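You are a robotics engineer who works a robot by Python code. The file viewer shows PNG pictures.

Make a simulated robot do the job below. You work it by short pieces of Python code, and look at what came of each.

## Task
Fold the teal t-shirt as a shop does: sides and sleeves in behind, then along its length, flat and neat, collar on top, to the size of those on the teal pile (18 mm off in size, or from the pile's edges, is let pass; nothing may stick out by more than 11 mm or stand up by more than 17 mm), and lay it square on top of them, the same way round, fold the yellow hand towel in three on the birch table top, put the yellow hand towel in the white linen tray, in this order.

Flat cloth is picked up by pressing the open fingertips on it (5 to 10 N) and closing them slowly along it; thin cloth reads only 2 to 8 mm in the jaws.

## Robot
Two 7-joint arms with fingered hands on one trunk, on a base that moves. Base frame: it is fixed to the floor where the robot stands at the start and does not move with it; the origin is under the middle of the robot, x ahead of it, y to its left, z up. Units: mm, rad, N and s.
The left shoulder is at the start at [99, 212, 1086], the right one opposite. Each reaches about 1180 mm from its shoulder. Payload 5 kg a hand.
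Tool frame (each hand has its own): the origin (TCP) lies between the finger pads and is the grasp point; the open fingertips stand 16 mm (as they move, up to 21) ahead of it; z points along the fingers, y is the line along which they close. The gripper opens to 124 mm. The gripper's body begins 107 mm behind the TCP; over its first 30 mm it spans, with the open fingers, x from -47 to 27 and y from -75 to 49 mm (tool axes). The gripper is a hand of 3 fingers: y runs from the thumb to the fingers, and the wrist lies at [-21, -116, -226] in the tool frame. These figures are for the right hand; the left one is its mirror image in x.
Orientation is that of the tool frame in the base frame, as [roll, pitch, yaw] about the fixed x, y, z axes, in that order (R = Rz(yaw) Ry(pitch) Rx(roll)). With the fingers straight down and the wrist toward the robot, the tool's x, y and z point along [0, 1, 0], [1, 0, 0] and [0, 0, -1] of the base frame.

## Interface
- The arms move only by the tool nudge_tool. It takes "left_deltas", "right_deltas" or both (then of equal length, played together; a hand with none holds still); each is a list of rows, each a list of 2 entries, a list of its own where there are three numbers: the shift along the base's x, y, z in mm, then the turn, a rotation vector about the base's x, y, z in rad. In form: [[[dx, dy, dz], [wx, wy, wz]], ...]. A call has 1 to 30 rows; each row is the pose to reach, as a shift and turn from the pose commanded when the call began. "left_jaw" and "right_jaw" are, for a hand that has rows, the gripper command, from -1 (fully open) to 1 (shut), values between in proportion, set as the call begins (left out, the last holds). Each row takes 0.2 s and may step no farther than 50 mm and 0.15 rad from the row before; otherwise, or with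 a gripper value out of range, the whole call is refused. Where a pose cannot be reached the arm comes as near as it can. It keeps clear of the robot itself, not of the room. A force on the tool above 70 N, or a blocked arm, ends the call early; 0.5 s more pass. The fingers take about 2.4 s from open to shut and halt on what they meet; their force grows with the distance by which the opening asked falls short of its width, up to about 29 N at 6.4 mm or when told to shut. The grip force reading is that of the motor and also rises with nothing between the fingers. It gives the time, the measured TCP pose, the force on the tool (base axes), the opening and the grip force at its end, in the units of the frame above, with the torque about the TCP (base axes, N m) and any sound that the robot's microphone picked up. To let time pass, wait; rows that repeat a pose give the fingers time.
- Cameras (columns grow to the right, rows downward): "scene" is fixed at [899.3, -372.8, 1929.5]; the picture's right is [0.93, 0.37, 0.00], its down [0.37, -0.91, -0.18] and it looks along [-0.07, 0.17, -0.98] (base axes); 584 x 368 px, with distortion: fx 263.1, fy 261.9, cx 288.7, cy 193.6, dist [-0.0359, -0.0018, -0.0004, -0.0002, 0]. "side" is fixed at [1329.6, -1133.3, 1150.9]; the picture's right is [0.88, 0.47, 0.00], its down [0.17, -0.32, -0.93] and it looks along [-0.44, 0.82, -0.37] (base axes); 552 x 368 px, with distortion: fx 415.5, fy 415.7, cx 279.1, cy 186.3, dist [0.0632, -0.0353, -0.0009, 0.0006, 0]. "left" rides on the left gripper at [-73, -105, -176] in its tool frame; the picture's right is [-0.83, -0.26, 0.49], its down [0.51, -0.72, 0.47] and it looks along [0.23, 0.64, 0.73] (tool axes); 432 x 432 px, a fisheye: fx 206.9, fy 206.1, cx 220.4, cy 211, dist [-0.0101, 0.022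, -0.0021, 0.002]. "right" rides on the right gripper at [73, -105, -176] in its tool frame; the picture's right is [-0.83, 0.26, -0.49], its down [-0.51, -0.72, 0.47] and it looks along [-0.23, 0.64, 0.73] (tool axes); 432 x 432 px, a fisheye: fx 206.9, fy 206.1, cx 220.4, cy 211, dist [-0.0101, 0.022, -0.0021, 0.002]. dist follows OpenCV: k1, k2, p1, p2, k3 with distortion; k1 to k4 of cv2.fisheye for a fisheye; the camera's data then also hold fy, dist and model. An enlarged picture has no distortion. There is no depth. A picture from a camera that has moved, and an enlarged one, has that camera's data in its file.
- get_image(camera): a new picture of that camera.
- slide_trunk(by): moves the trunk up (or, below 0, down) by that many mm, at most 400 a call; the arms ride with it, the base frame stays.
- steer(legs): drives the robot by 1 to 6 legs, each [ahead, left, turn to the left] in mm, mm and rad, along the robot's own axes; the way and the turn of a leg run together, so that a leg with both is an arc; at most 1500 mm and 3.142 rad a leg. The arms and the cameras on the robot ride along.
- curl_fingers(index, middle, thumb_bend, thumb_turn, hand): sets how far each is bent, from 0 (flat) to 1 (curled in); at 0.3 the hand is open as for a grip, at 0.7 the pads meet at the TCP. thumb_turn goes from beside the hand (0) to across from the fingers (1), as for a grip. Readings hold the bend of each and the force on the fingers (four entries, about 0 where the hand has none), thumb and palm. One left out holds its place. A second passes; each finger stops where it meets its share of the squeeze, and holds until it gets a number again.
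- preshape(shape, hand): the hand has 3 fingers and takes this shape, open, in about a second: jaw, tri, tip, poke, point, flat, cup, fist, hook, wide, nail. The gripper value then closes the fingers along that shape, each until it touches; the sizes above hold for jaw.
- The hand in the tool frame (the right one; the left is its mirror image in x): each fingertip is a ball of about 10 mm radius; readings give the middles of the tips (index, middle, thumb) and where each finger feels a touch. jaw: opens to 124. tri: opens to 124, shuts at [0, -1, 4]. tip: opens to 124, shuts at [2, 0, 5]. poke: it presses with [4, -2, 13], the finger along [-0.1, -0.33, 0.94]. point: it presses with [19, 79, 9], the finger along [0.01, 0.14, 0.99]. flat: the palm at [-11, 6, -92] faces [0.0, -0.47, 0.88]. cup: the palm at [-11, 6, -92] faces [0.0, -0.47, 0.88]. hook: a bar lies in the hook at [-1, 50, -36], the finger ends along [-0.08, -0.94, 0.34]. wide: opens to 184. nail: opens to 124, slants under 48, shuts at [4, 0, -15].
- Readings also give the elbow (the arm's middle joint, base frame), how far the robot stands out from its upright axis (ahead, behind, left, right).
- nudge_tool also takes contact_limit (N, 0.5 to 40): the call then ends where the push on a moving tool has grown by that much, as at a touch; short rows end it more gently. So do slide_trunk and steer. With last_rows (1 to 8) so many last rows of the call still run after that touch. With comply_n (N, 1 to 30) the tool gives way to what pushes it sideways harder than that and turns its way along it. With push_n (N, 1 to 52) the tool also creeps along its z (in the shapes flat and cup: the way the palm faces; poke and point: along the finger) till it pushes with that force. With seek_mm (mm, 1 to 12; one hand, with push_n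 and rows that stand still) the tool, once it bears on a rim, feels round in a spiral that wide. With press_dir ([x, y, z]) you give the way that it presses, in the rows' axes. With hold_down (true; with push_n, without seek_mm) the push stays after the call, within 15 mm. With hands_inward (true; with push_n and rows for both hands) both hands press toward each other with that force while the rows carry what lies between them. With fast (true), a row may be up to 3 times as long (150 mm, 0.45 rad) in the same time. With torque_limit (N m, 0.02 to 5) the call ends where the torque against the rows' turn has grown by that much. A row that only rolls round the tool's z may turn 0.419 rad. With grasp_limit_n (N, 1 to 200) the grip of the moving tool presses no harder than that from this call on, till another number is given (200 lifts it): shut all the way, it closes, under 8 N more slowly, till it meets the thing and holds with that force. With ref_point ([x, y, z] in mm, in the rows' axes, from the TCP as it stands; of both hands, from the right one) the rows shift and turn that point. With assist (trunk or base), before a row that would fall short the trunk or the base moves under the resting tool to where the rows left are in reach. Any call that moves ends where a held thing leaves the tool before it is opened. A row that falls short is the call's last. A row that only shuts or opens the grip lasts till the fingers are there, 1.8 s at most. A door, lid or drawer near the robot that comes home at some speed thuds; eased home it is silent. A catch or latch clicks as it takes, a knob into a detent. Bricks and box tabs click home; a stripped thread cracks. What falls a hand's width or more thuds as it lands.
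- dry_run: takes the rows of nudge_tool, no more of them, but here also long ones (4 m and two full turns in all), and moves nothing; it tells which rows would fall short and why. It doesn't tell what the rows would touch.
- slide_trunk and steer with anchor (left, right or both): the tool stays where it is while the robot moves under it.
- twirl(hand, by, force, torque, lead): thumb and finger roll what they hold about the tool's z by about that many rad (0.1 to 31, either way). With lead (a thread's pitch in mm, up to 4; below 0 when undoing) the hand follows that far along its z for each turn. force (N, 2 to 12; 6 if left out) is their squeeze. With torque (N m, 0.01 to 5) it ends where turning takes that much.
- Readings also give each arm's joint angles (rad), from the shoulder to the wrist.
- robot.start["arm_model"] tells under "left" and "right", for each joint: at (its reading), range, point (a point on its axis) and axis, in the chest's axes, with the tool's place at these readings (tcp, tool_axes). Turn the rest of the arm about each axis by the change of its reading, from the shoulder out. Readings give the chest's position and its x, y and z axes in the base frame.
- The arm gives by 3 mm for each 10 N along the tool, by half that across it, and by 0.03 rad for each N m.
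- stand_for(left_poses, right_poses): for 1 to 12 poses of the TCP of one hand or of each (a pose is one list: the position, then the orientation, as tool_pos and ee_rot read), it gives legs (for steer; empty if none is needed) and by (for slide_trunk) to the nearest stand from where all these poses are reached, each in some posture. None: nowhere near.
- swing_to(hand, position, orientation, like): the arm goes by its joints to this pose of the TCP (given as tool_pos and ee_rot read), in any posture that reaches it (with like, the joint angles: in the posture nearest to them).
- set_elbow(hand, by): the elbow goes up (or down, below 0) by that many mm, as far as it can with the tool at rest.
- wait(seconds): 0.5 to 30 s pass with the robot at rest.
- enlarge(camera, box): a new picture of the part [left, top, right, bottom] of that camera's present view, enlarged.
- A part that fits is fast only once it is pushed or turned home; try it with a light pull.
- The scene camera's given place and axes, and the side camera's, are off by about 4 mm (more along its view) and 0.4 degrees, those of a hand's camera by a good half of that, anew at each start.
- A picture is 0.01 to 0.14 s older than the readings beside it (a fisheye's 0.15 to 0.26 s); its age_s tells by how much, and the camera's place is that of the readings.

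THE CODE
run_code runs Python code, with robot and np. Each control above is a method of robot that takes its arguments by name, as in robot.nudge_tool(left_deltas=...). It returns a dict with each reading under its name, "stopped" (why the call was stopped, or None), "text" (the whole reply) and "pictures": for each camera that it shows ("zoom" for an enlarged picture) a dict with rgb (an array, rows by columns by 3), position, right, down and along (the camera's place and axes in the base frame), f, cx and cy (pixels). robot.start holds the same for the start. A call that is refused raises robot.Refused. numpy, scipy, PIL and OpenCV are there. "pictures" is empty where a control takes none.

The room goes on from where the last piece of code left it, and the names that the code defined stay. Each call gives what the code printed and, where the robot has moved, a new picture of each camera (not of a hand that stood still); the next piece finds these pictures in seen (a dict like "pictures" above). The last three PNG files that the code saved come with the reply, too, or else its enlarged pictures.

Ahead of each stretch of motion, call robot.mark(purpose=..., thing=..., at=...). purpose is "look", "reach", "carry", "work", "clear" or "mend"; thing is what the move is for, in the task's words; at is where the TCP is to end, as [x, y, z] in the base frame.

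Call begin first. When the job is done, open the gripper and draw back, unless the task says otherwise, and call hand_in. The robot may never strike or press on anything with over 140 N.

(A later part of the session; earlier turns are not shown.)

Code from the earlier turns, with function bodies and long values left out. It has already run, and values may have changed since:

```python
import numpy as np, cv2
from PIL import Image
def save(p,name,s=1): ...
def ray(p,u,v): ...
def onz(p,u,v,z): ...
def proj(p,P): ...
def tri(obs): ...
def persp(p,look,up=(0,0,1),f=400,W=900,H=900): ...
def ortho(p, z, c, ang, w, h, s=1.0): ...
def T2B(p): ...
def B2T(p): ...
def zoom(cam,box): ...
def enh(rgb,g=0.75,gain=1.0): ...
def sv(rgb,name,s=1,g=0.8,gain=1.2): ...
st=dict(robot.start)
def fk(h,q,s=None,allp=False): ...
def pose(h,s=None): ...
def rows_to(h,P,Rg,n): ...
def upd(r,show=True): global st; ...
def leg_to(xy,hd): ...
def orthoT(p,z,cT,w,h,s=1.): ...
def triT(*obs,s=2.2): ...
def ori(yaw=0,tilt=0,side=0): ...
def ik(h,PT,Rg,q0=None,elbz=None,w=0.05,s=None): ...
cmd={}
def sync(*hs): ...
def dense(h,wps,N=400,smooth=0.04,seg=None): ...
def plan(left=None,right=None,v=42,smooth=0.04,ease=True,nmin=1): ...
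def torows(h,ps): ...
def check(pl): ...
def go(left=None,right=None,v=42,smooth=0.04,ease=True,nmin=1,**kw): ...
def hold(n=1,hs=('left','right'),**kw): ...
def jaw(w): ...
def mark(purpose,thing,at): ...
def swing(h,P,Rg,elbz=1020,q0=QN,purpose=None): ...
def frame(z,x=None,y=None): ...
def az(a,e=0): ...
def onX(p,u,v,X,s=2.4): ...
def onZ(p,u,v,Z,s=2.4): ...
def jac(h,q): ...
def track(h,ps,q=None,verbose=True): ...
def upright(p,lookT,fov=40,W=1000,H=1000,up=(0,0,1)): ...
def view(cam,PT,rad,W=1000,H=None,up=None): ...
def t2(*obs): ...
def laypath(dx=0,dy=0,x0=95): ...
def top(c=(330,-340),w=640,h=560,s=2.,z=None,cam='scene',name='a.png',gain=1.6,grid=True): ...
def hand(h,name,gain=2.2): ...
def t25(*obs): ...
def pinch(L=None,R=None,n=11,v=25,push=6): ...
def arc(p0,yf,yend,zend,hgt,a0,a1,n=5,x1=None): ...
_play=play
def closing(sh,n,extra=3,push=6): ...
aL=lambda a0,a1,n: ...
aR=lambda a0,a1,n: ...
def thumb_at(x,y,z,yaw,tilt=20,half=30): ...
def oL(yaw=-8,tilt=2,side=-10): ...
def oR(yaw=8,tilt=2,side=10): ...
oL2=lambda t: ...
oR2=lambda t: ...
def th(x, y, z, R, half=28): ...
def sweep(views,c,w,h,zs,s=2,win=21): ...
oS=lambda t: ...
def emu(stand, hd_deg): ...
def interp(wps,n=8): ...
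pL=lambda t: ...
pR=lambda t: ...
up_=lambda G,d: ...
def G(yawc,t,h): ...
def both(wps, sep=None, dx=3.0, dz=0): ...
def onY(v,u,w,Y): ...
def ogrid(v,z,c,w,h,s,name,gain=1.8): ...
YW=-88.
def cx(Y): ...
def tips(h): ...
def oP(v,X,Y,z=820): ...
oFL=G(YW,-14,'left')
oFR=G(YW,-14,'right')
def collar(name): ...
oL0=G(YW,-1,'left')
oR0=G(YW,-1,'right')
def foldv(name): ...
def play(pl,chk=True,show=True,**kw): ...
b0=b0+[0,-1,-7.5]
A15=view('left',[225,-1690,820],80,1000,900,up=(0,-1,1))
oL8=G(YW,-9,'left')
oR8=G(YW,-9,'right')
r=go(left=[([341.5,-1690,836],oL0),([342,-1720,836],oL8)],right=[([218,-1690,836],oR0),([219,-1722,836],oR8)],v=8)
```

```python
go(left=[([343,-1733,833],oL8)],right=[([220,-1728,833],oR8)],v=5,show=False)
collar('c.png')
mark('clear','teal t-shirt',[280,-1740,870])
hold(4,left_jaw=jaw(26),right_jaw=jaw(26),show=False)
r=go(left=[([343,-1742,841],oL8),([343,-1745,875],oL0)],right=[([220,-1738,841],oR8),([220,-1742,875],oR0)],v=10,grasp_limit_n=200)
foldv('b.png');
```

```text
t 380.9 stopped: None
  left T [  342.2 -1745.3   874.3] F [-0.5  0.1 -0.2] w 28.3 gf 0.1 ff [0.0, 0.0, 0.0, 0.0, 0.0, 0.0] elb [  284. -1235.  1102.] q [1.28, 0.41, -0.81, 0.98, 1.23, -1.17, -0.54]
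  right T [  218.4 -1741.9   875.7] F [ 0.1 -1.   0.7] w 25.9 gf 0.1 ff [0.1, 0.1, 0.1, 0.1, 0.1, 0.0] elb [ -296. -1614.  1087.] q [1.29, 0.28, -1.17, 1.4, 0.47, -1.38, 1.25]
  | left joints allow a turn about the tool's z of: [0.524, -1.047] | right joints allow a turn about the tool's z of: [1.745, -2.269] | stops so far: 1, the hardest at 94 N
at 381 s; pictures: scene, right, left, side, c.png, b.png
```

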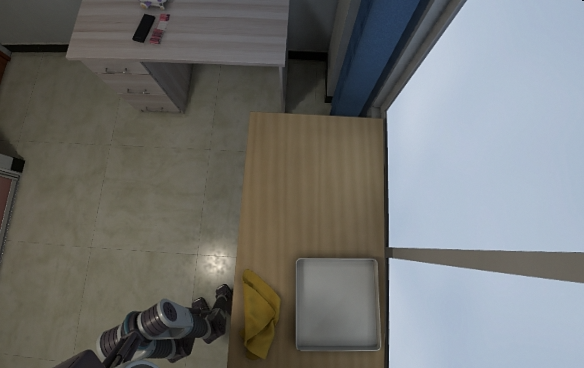

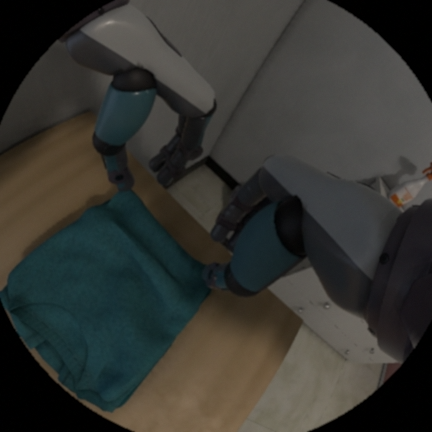

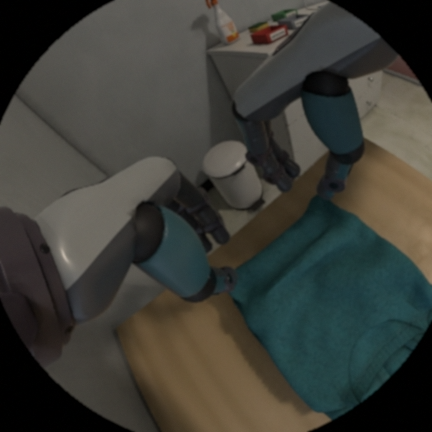

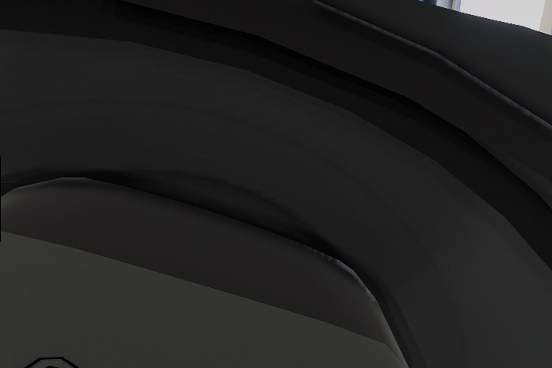

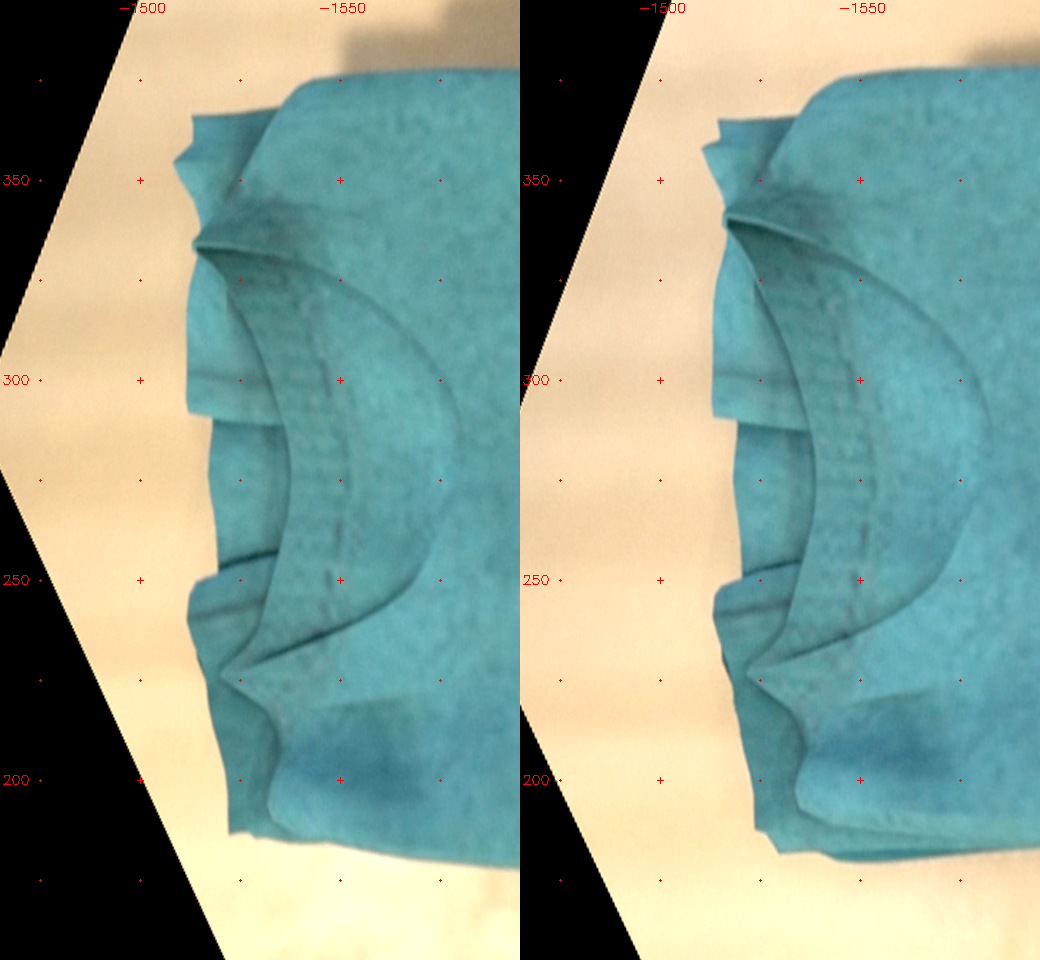

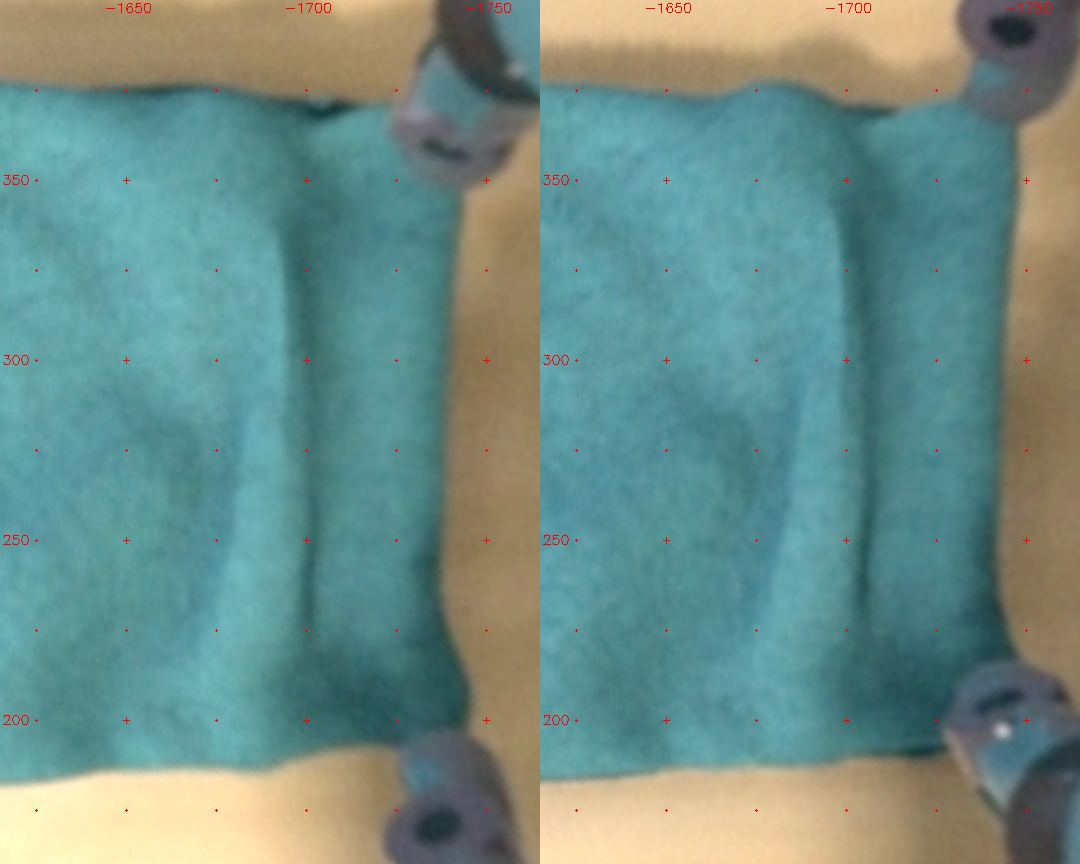

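```python
SL=np.array([351,-1521,832.]);SR=np.array([208,-1523,831.])
mark('mend','teal t-shirt',SL+[-7,24,0])
go(left=[([347,-1630,890],oL8),(SL+[0,-6,40],oFL),(SL+[0,0,15],oFL),(SL,oFL)],right=[([214,-1630,890],oR8),(SR+[0,-6,40],oFR),(SR+[0,0,15],oFR),(SR,oFR)],v=26,left_jaw=jaw(40),right_jaw=jaw(40))
print(tips('left'),tips('right'))
def whole(name,z=818,s=2.6):
    a=view('left',[280,-1610,820],190,1000,1000,up=(0,-1,0));b=view('right',[280,-1610,820],190,1000,1000,up=(0,-1,0))
    Image.fromarray(np.vstack([ogrid(v,z,(278,-1615),320,230,s,None,gain=2.4) for v in(a,b)])).save(name);return a,b
whole('a.png')
r=go(left=[(SL+[-6,22,0],oFL)],right=[(SR+[-7,22,0],oFR)],v=5)
whole('b.png');
```

```text
t 383.8 stopped: None
  left T [  351.9 -1520.6   832.4] F [0.2 0.7 1.7] w 40.2 gf 0.1 ff [0.0, 0.1, 0.1, 0.0, 0.0, 0.1] elb [  340. -1055.  1081.] q [1.04, 0.77, -0.81, 1.44, 1.28, -1.32, -0.36]
  right T [  208.5 -1524.1   832.8] F [ 0.  -1.9  4.2] w 38.7 gf 0.1 ff [0.1, 0.0, 0.1, 0.0, 0.0, 0.1] elb [ -294. -1564.  1015.] q [1.11, 0.23, -1.2, 1.67, 0.5, -1.56, 1.47]
  | left joints allow a turn about the tool's z of: [2.443, -1.222] | right joints allow a turn about the tool's z of: [1.745, -4.014] | stops so far: 1, the hardest at 94 N
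[[336.0, -1544.0, 821.0], [360.0, -1549.0, 818.0], [361.0, -1491.0, 839.0]] [[226.0, -1547.0, 821.0], [202.0, -1553.0, 817.0], [199.0, -1495.0, 839.0]]
t 385.9 stopped: None
  left T [  342.5 -1499.2   832.5] F [ 1.1 -1.   2.8] w 40.6 gf 0.1 ff [0.1, 0.0, 0.0, 0.0, 0.1, 0.0] elb [  348. -1029.  1086.] q [1.01, 0.82, -0.82, 1.52, 1.29, -1.3, -0.33]
  right T [  201.4 -1501.5   831.4] F [ 1.1 -1.8  3.4] w 39.8 gf 0.0 ff [0.1, 0.0, 0.0, 0.0, 0.0, 0.0] elb [ -300. -1562.  1009.] q [1.1, 0.23, -1.22, 1.71, 0.48, -1.59, 1.51]
  | left joints allow a turn about the tool's z of: [2.618, -1.222] | right joints allow a turn about the tool's z of: [1.571, -4.189] | stops so far: 1, the hardest at 94 N
at 386 s; pictures: scene, right, left, side, a.png, b.png
```

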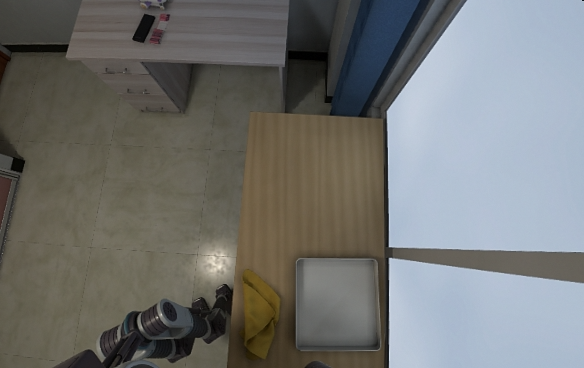

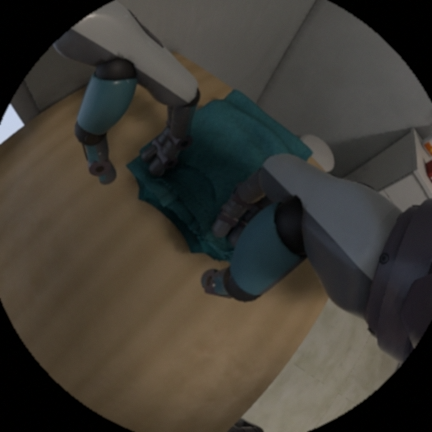

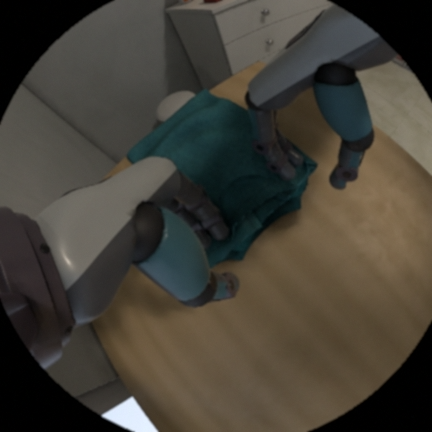

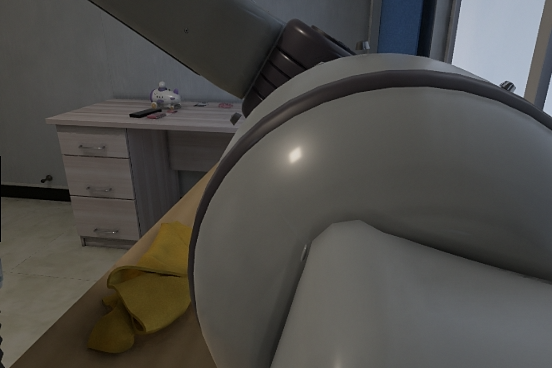

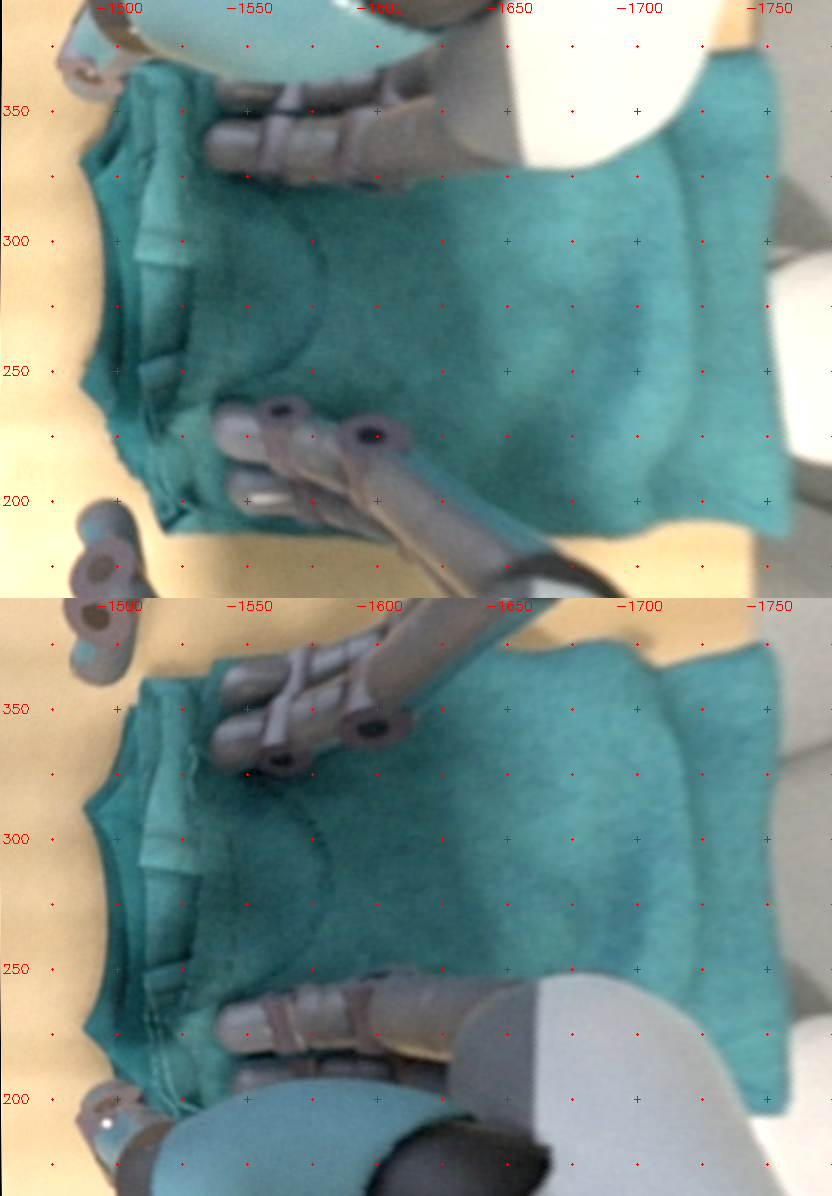

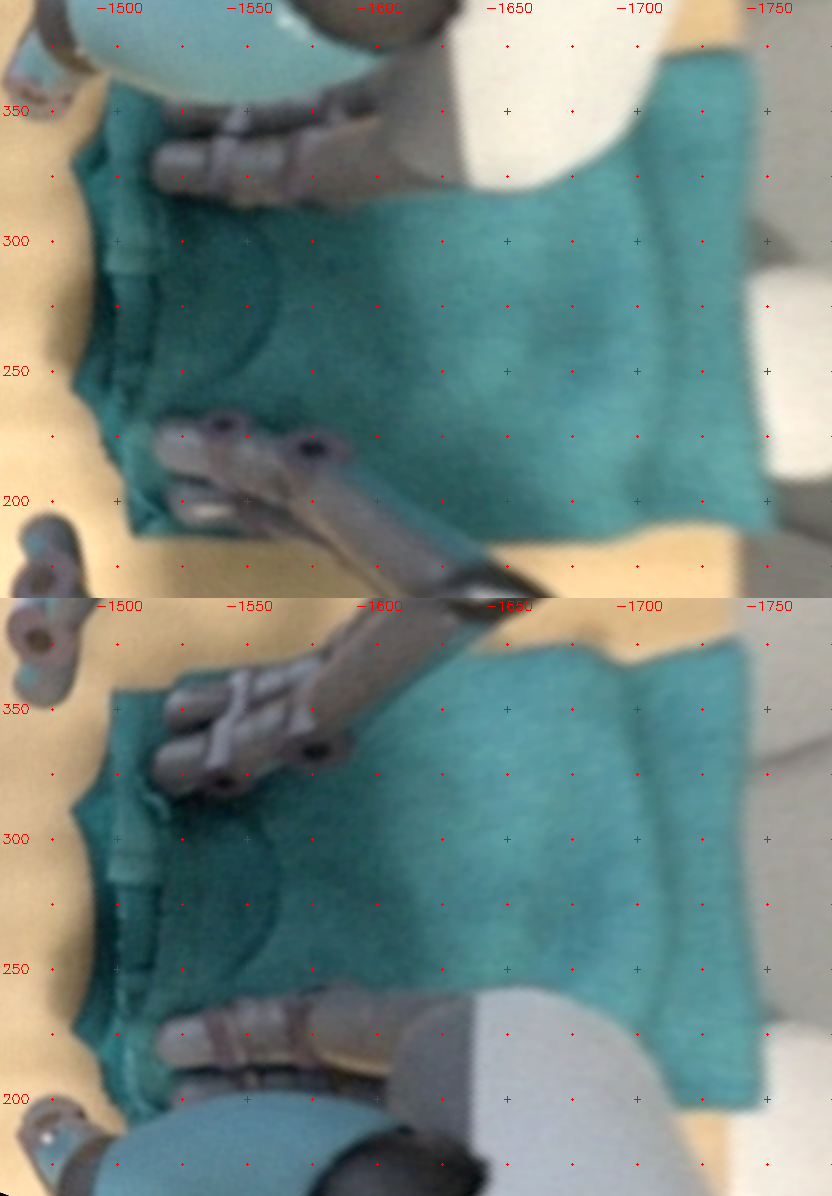

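```python
go(left=[([342.5,-1499,837.5],oFL)],right=[([201.5,-1501.5,836.5],oFR)],v=5,show=False);print(st['left_force'],st['right_force'])
r=go(left=[([340,-1485,837.5],oFL)],right=[([200,-1490,836.5],oFR)],v=4)
a,b=whole('b.png')
A17=view('left',[275,-1505,815],115,1100,700);sv(A17['rgb'],'a.png',1,gain=3.0)
B17=view('right',[275,-1505,815],115,1100,700);sv(B17['rgb'],'c.png',1,gain=3.0)
```

```text
[0.2, 0.6, 0.4] [0.6, 0.1, -0.7]
t 388.8 stopped: None
  left T [  340.1 -1484.1   838.2] F [ 0.7  0.5 -0.2] w 40.4 gf 0.0 ff [0.0, 0.0, 0.0, 0.0, 0.1, 0.1] elb [  350. -1016.  1090.] q [1.0, 0.85, -0.81, 1.57, 1.3, -1.3, -0.31]
  right T [  199.6 -1489.7   837.1] F [ 0.   0.2 -0.6] w 39.7 gf 0.0 ff [0.0, 0.0, 0.0, 0.0, 0.1, 0.0] elb [ -301. -1560.  1010.] q [1.1, 0.22, -1.21, 1.73, 0.48, -1.61, 1.52]
  | left joints allow a turn about the tool's z of: [2.618, -1.222] | right joints allow a turn about the tool's z of: [1.571, -4.189] | stops so far: 1, the hardest at 94 N
at 389 s; pictures: scene, right, left, side, b.png, a.png, c.png
```

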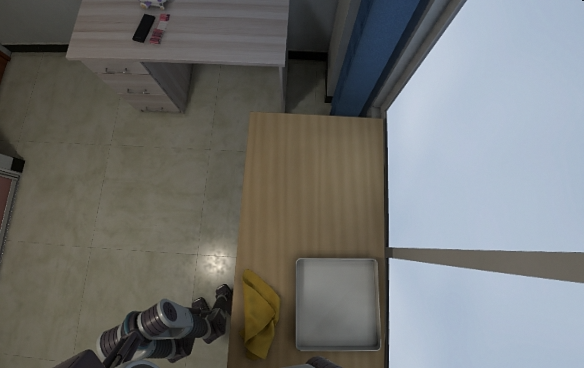

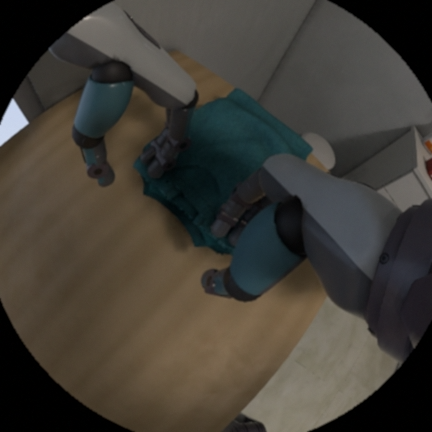

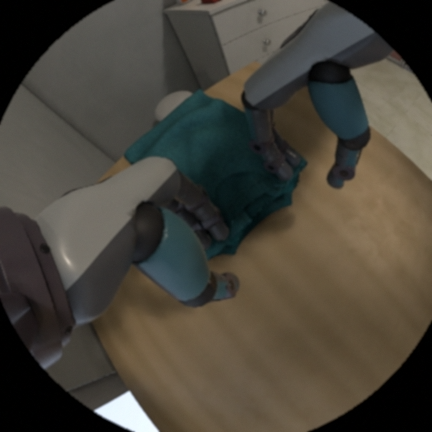

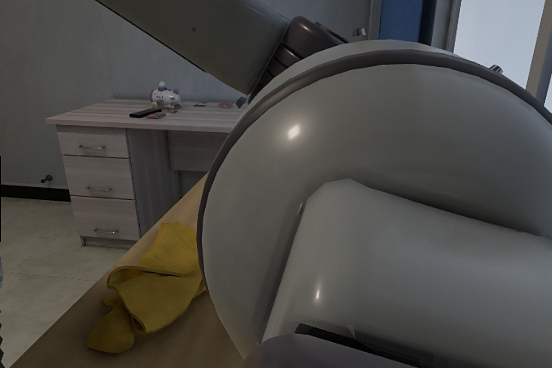

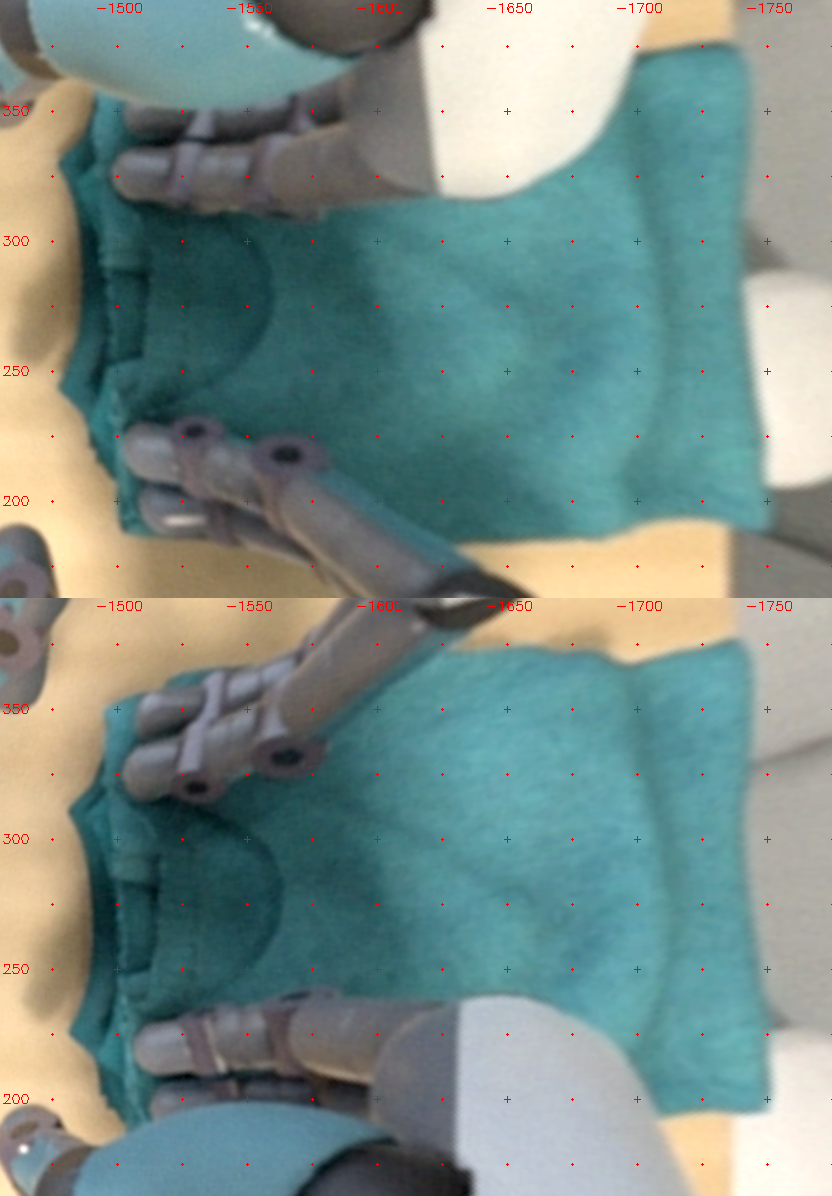

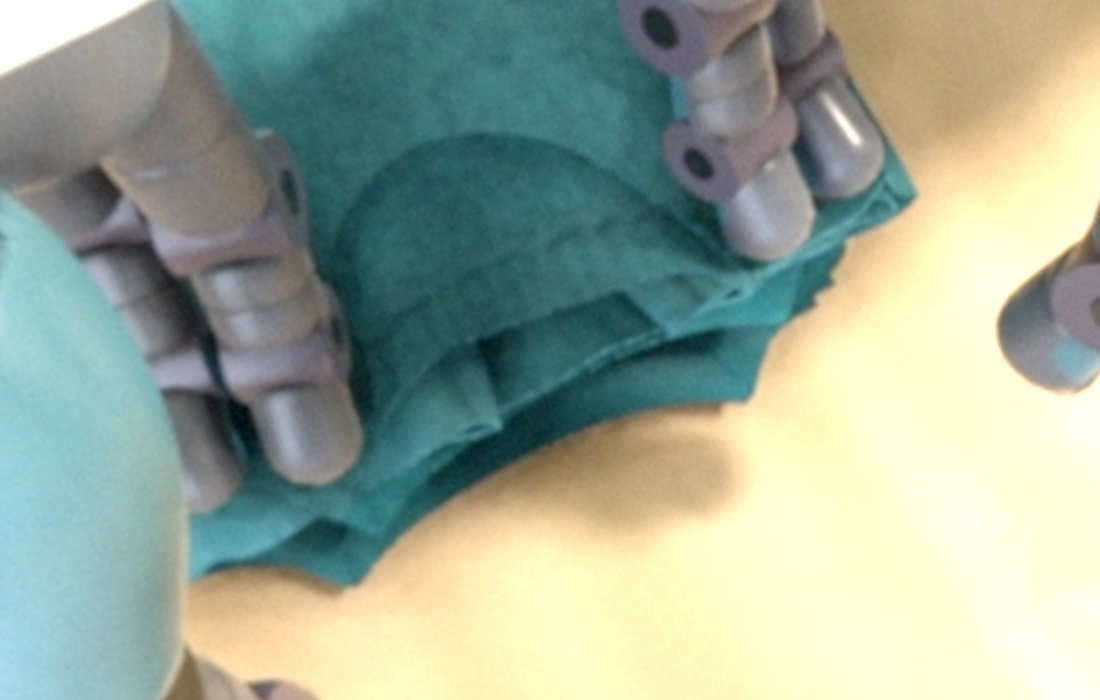

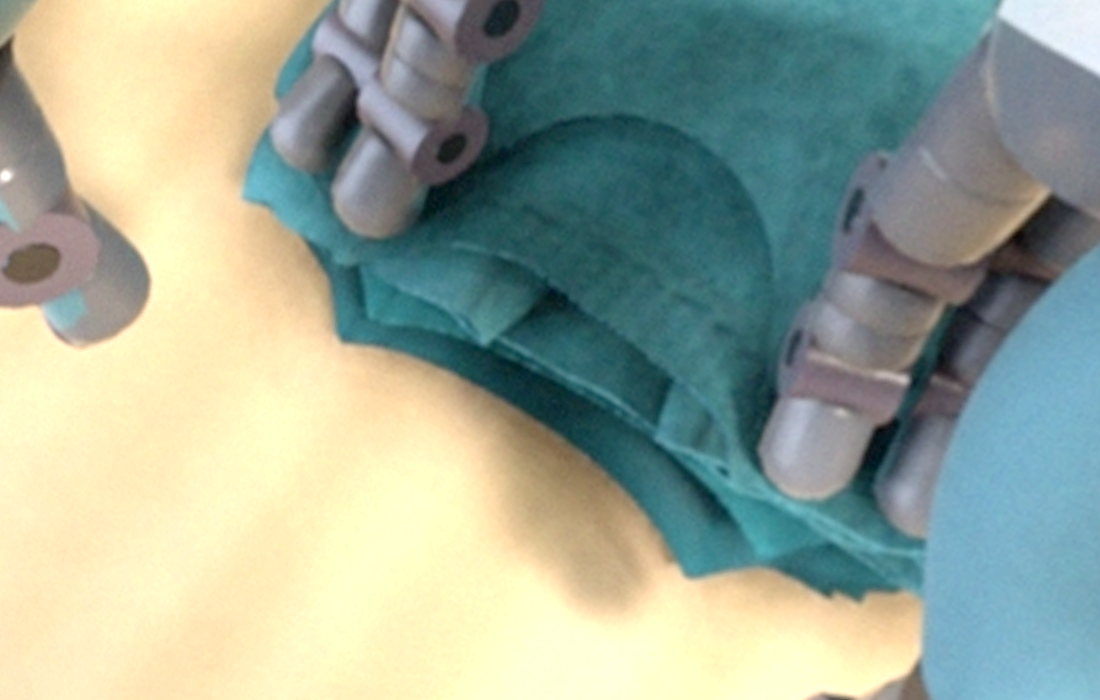

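```python
mark('clear','teal t-shirt',[277,-1630,965])
W=both([([272,-1490,872],YW,-10),([277,-1560,935],YW,-4),([277,-1635,965],YW,-2)],sep=160)
r=go(**W,v=28)
P9L=view('left',[280,-1610,820],185,1000,1000,up=(0,-1,0));P9R=view('right',[280,-1610,820],185,1000,1000,up=(0,-1,0))
ogrid(P9L,818,(280,-1620),320,260,3.2,'a.png',gain=2.2);ogrid(P9R,818,(280,-1620),320,260,3.2,'b.png',gain=2.2);print(B2T(P9L['position']),B2T(P9R['position']))
```

```text
t 391.3 stopped: None
  left T [  356.2 -1630.4   964.1] F [ 0.   0.1 -0.3] w 40.4 gf 0.0 ff [0.0, 0.1, 0.1, 0.0, 0.0, 0.0] elb [  347. -1121.  1110.] q [1.21, 0.68, -0.76, 1.4, 1.3, -1.31, -0.36]
  right T [  198.  -1639.7   965.1] F [-0.2 -0.2 -0.1] w 39.7 gf 0.2 ff [0.0, 0.0, 0.0, 0.0, 0.0, 0.0] elb [ -302. -1624.  1095.] q [1.3, 0.3, -1.14, 1.71, 0.51, -1.66, 1.37]
  | left joints allow a turn about the tool's z of: [1.745, -1.571] | right joints allow a turn about the tool's z of: [1.745, -4.014] | stops so far: 1, the hardest at 94 N
[  326.8 -1528.1  1155. ] [  219.8 -1537.9  1155.8]
at 391 s; pictures: scene, right, left, side, a.png, b.png
```

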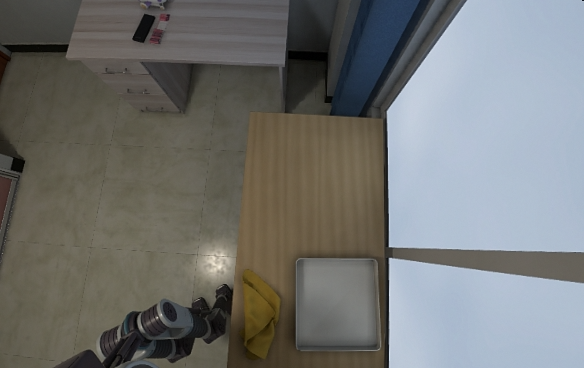

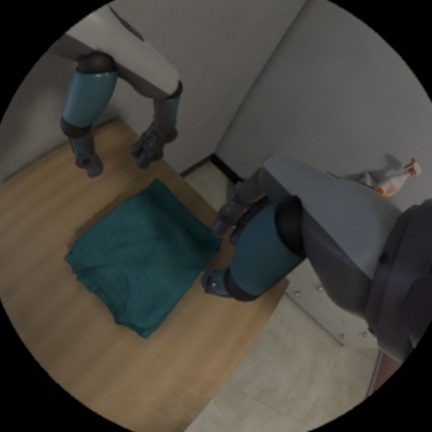

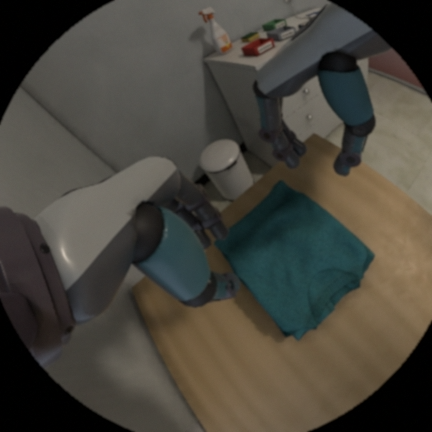

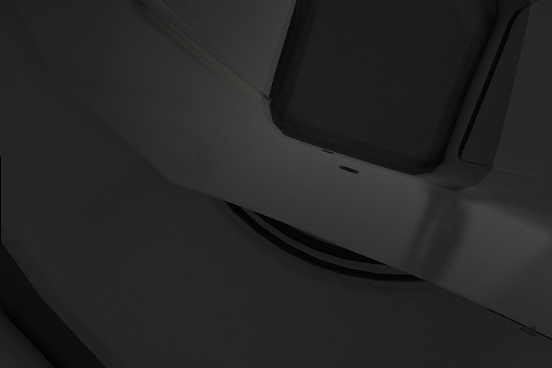

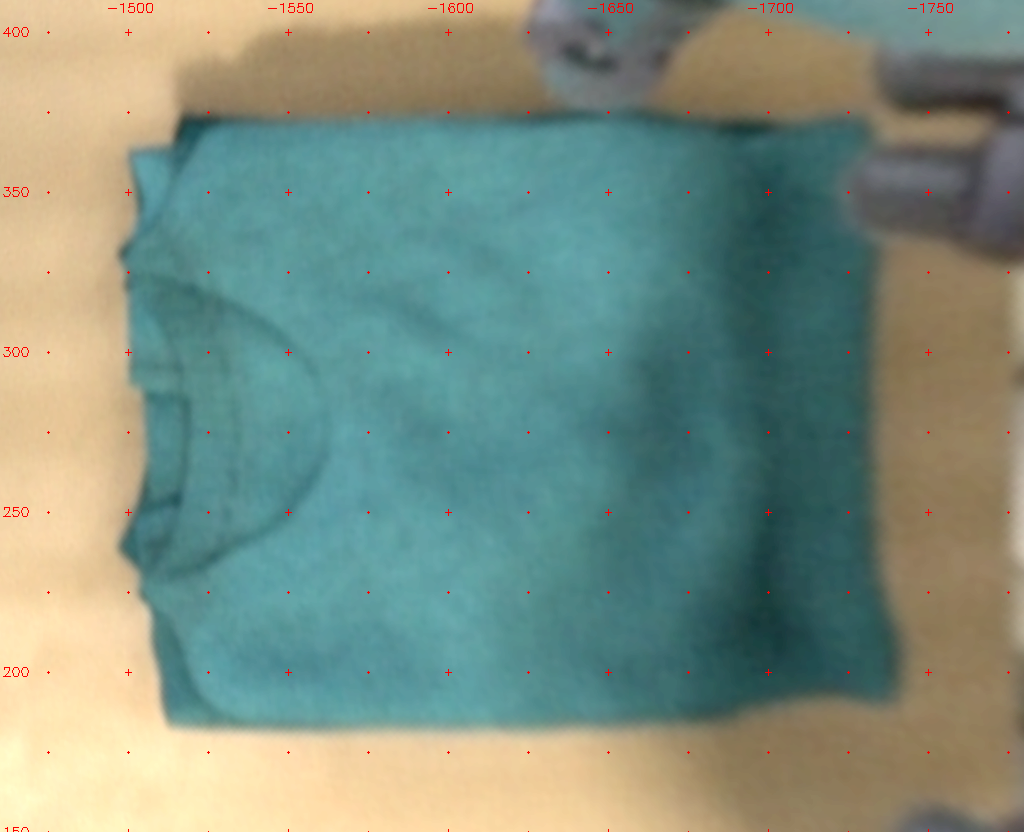

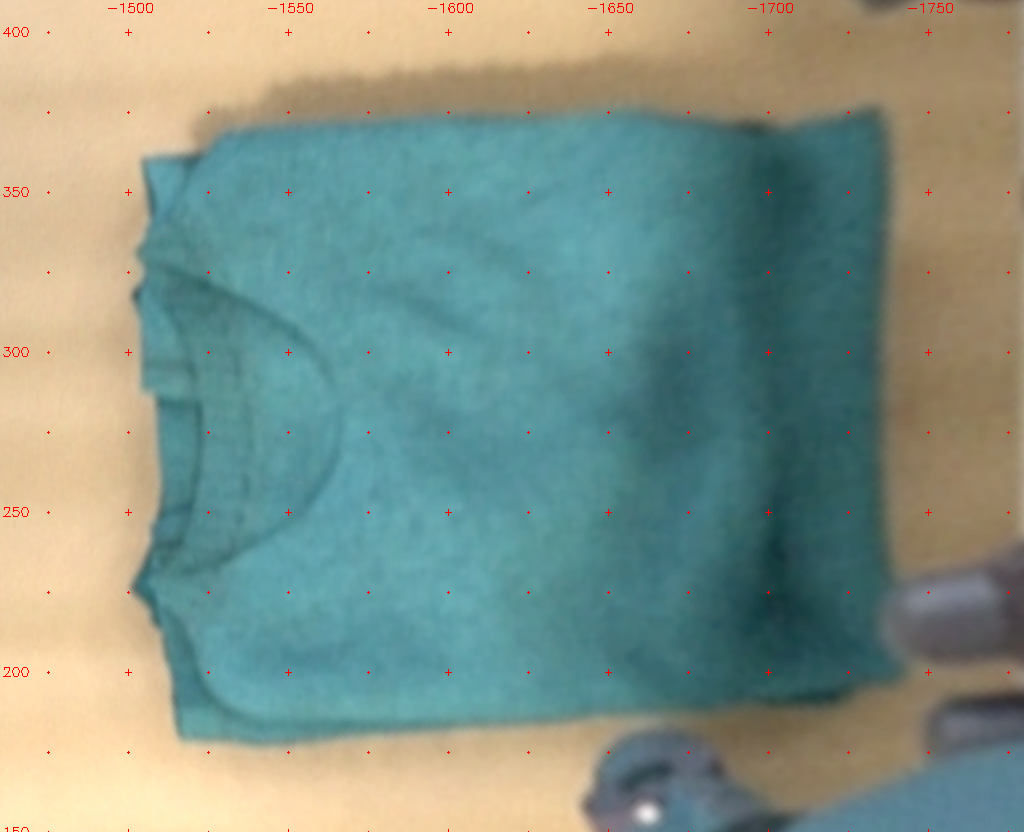

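```python
print('near ear',t2(oP(a,190,-1752,818),oP(b,195,-1750,818),oP(P9L,191,-1739,818),oP(P9R,198,-1742,818)))
print('far ear',t2(oP(a,375,-1740,818),oP(b,376,-1740,818),oP(P9L,373,-1730,818),oP(P9R,376,-1734,818)))
print('scoop',t2(oP(a,280,-1559,818),oP(b,282,-1563,818),oP(P9L,279,-1563,818),oP(P9R,281,-1567,818)))
print('hem far corner',t2(oP(b,351,-1496,818),oP(P9L,362,-1501,818),oP(P9R,360,-1505,818)))
def sweep2(va,vb,c,w,h,zs,s=2,win=30,hp=8):
    cost=[]
    for z in zs:
        ims=[cv2.cvtColor(orthoT(v,z,c,w,h,s),cv2.COLOR_RGB2GRAY).astype(np.float32) for v in(va,vb)]
        ims=[cv2.GaussianBlur(i,(0,0),2.0)-cv2.GaussianBlur(i,(0,0),hp) for i in ims]
        f=lambda x:cv2.GaussianBlur(x,(0,0),win/2.)
        cost.append(f(ims[0]*ims[1])/np.sqrt(f(ims[0]**2)*f(ims[1]**2)+1e-6))
    cost=np.array(cost);return np.array(zs)[cost.argmax(0)],cost.max(0)
for va,vb in((a,P9L),(b,P9R)):
    Z,C=sweep2(va,vb,(280,-1620),240,180,np.arange(800,856,1.),hp=14)
    print('Y  ',[int(-1500-u/2) for u in range(40,480,30)])
    for v_ in range(40,340,40): print(370-v_//2,[int(Z[v_,u]) if C[v_,u]>0.6 else '  .' for u in range(40,480,30)])
```

```text
near ear (array([  197.4, -1731.7,   831.8]), [0.3, 1.0, 1.5, 2.3])
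far ear (array([  371.6, -1727.5,   826.5]), [1.0, 1.6, 2.3, 1.3])
scoop (array([  280.5, -1564.1,   814.9]), [3.1, 2.2, 2.1, 3.3])
hem far corner (array([  364.7, -1501.5,   798.6]), [2.4, 2.2, 3.5])
Y   [-1520, -1535, -1550, -1565, -1580, -1595, -1610, -1625, -1640, -1655, -1670, -1685, -1700, -1715, -1730]
350 ['  .', '  .', '  .', '  .', '  .', '  .', '  .', '  .', '  .', '  .', '  .', '  .', '  .', '  .', '  .']
330 ['  .', '  .', '  .', '  .', '  .', '  .', '  .', '  .', 805, '  .', '  .', '  .', 825, '  .', '  .']
310 ['  .', 800, '  .', '  .', '  .', '  .', '  .', '  .', '  .', '  .', 837, 835, 832, '  .', '  .']
290 ['  .', '  .', '  .', '  .', '  .', 829, 821, 819, '  .', '  .', 838, 836, 833, '  .', '  .']
270 ['  .', '  .', 807, 808, 818, 821, '  .', '  .', 826, 823, 838, 836, 832, 830, 830]
250 ['  .', '  .', 804, 805, '  .', '  .', '  .', 829, 826, '  .', 838, 835, 832, 833, 832]
230 ['  .', '  .', '  .', '  .', '  .', '  .', '  .', '  .', '  .', 842, 839, '  .', '  .', 833, 833]
210 ['  .', '  .', '  .', '  .', '  .', '  .', '  .', 838, 827, 825, '  .', 828, 823, 821, '  .']
Y   [-1520, -1535, -1550, -1565, -1580, -1595, -1610, -1625, -1640, -1655, -1670, -1685, -1700, -1715, -1730]
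350 ['  .', '  .', '  .', '  .', '  .', '  .', '  .', 814, 820, '  .', '  .', '  .', 816, 827, 826]
330 ['  .', '  .', '  .', '  .', '  .', '  .', '  .', '  .', 820, '  .', 826, 830, 825, 828, 826]
310 ['  .', 800, 803, 806, 816, 815, 815, 815, 817, 820, '  .', 832, 830, 827, 826]
290 ['  .', 803, 804, 808, 811, 824, 818, 816, 817, 819, '  .', 834, 831, 828, 826]
270 ['  .', 801, '  .', 808, 814, 819, 817, '  .', 822, 821, 838, 835, 832, 829, 829]
250 ['  .', '  .', '  .', '  .', '  .', '  .', '  .', '  .', '  .', '  .', 837, 833, 831, 832, 831]
230 ['  .', '  .', '  .', '  .', '  .', '  .', '  .', '  .', '  .', '  .', '  .', '  .', 825, 835, '  .']
210 ['  .', '  .', 855, '  .', '  .', '  .', '  .', '  .', '  .', '  .', '  .', '  .', '  .', '  .', '  .']
at 391 s; pictures: none, as the robot has not moved
```

```python
oSL=ori(YW-12,1.5,-8);oSR=ori(YW+12,1.5,8)
UL=np.array([344,-1643,826.]);UR=np.array([219,-1646,826.])
mark('work','teal t-shirt',UL)
go(left=[(UL+[2,0,60],oSL),(UL+[0,0,25],oSL),(UL+[0,0,3],oSL)],right=[(UR+[-2,0,60],oSR),(UR+[0,0,25],oSR),(UR+[0,0,3],oSR)],v=18,left_jaw=jaw(106),right_jaw=jaw(106))
hold(5,push_n=4.5,show=False);print('touch',[(h,B2T(pose(h)[0]).round(1).tolist(),st[h+'_force'],st[h+'_fingertips']) for h in('left','right')],tips('left'),tips('right'))
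whole('a.png');
```

```text
t 393.7 stopped: None
  left T [  342.8 -1642.2   830.5] F [-0.3  0.2  1.1] w 106.9 gf 0.0 ff [0.1, 0.0, 0.1, 0.0, 0.0, 0.0] elb [  311. -1105.  1054.] q [1.03, 0.63, -0.74, 1.31, 1.27, -1.03, -0.41]
  right T [  219.1 -1646.6   830.3] F [-0.9 -0.3  2.3] w 105.1 gf 0.0 ff [0.1, 0.0, 0.0, 0.0, 0.1, 0.1] elb [ -302. -1586.  1035.] q [1.18, 0.26, -1.26, 1.56, 0.24, -1.47, 1.54]
  | left joints allow a turn about the tool's z of: [1.396, -1.222] | right joints allow a turn about the tool's z of: [1.047, -1.396] | stops so far: 1, the hardest at 94 N
touch [('left', [344.5, -1642.5, 825.1], [0.8, 0.2, 2.4], [[-8.3, 61.9, 4.8], [15.0, 63.3, 5.3], [0.2, -63.5, 3.4]]), ('right', [218.8, -1644.7, 827.8], [0.3, -0.6, 3.0], [[8.7, 63.2, 4.7], [-16.6, 62.9, 5.9], [0.2, -63.0, 3.8]])] [[325.0, -1702.0, 823.0], [347.0, -1708.0, 820.0], [355.0, -1580.0, 820.0]] [[243.0, -1704.0, 826.0], [219.0, -1710.0, 821.0], [204.0, -1584.0, 822.0]]
at 395 s; pictures: scene, right, left, side, a.png
```

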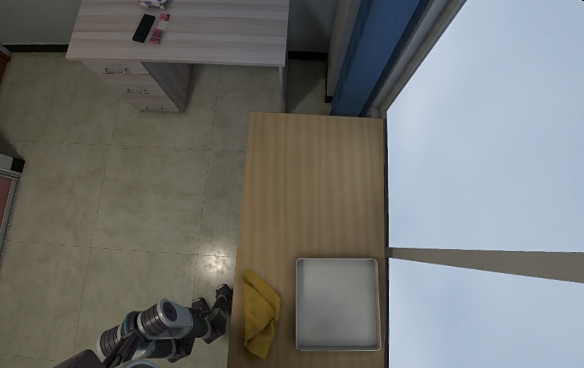

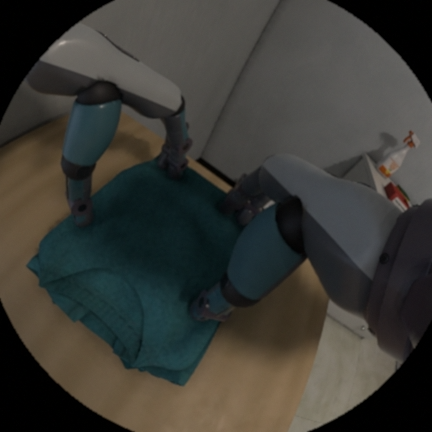

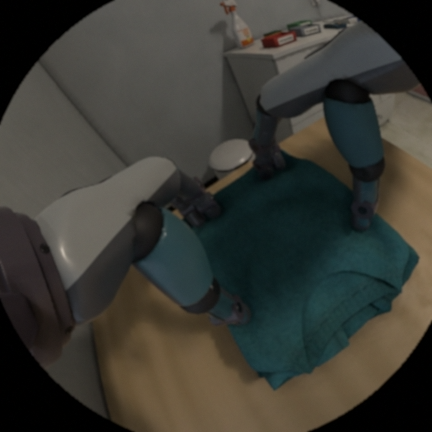

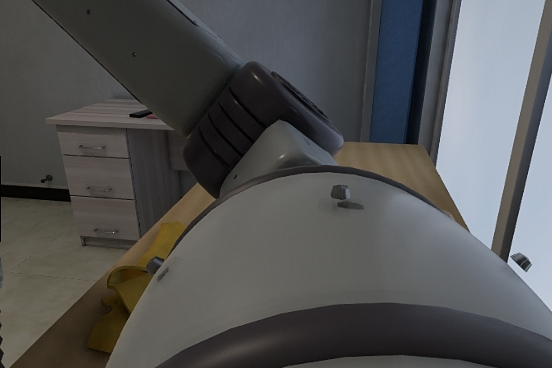

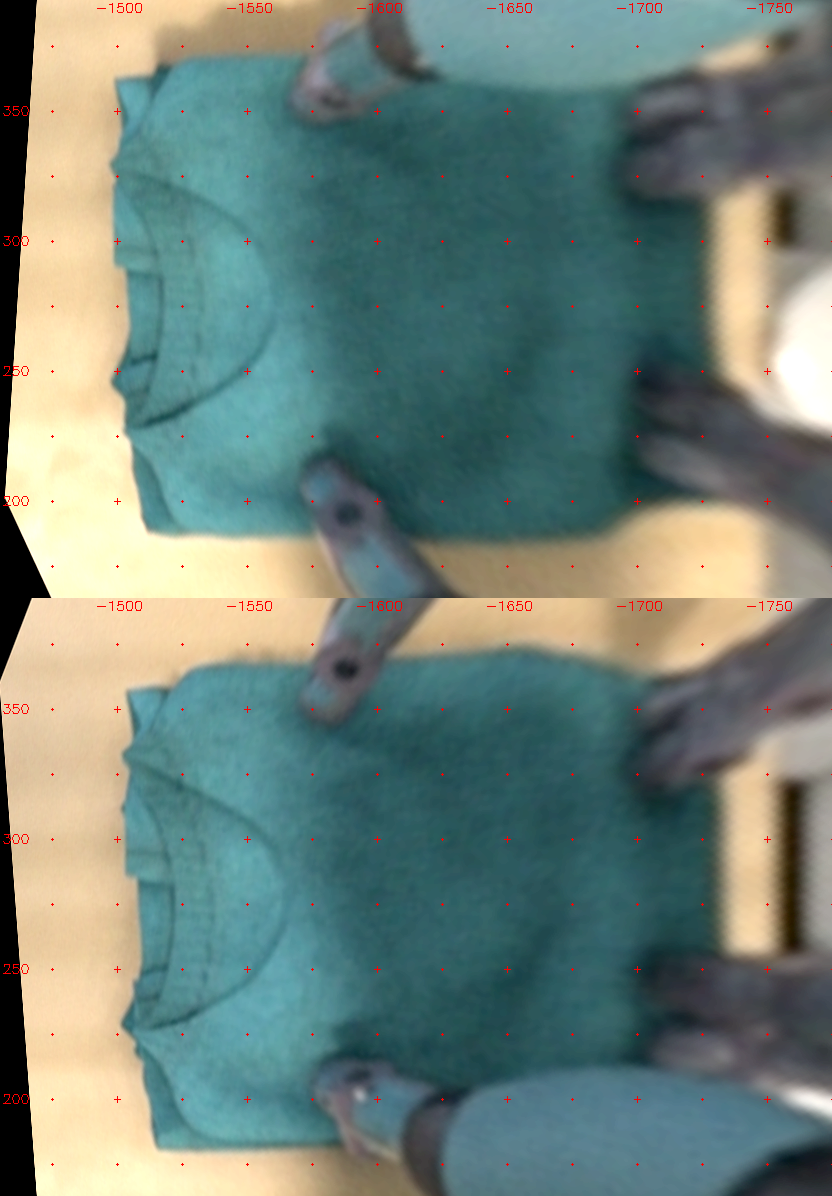

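```python
sync()
pl={h:[(cmd[h][0]+np.array([dx,9,0])*f,cmd[h][1]) for f in(0.3,0.65,1,1,1)] for h,dx in(('left',-1.5),('right',-2.5))}
play(pl,chk=False,push_n=4.5,left_jaw=-1,right_jaw=-1)
print(tips('left'),tips('right'))
whole('a.png');
```

```text
t 396.8 stopped: None
  left T [  341.8 -1634.7   823.1] F [ 0.  -0.4  3.4] w 116.3 gf 0.0 ff [0.0, 0.0, 0.0, 0.0, 0.0, 0.0] elb [  312. -1094.  1047.] q [1.01, 0.64, -0.73, 1.33, 1.27, -1.02, -0.41]
  right T [  216.1 -1635.8   825.6] F [ 0.4 -0.3  2.7] w 114.9 gf 0.0 ff [0.0, 0.0, 0.1, 0.0, 0.0, 0.0] elb [ -300. -1580.  1032.] q [1.16, 0.26, -1.26, 1.57, 0.22, -1.48, 1.55]
  | left joints allow a turn about the tool's z of: [1.571, -1.222] | right joints allow a turn about the tool's z of: [1.047, -1.396] | stops so far: 1, the hardest at 94 N
[[320.0, -1703.0, 823.0], [344.0, -1710.0, 820.0], [353.0, -1563.0, 819.0]] [[241.0, -1703.0, 824.0], [220.0, -1712.0, 822.0], [199.0, -1566.0, 823.0]]
at 397 s; pictures: scene, right, left, side, a.png
```

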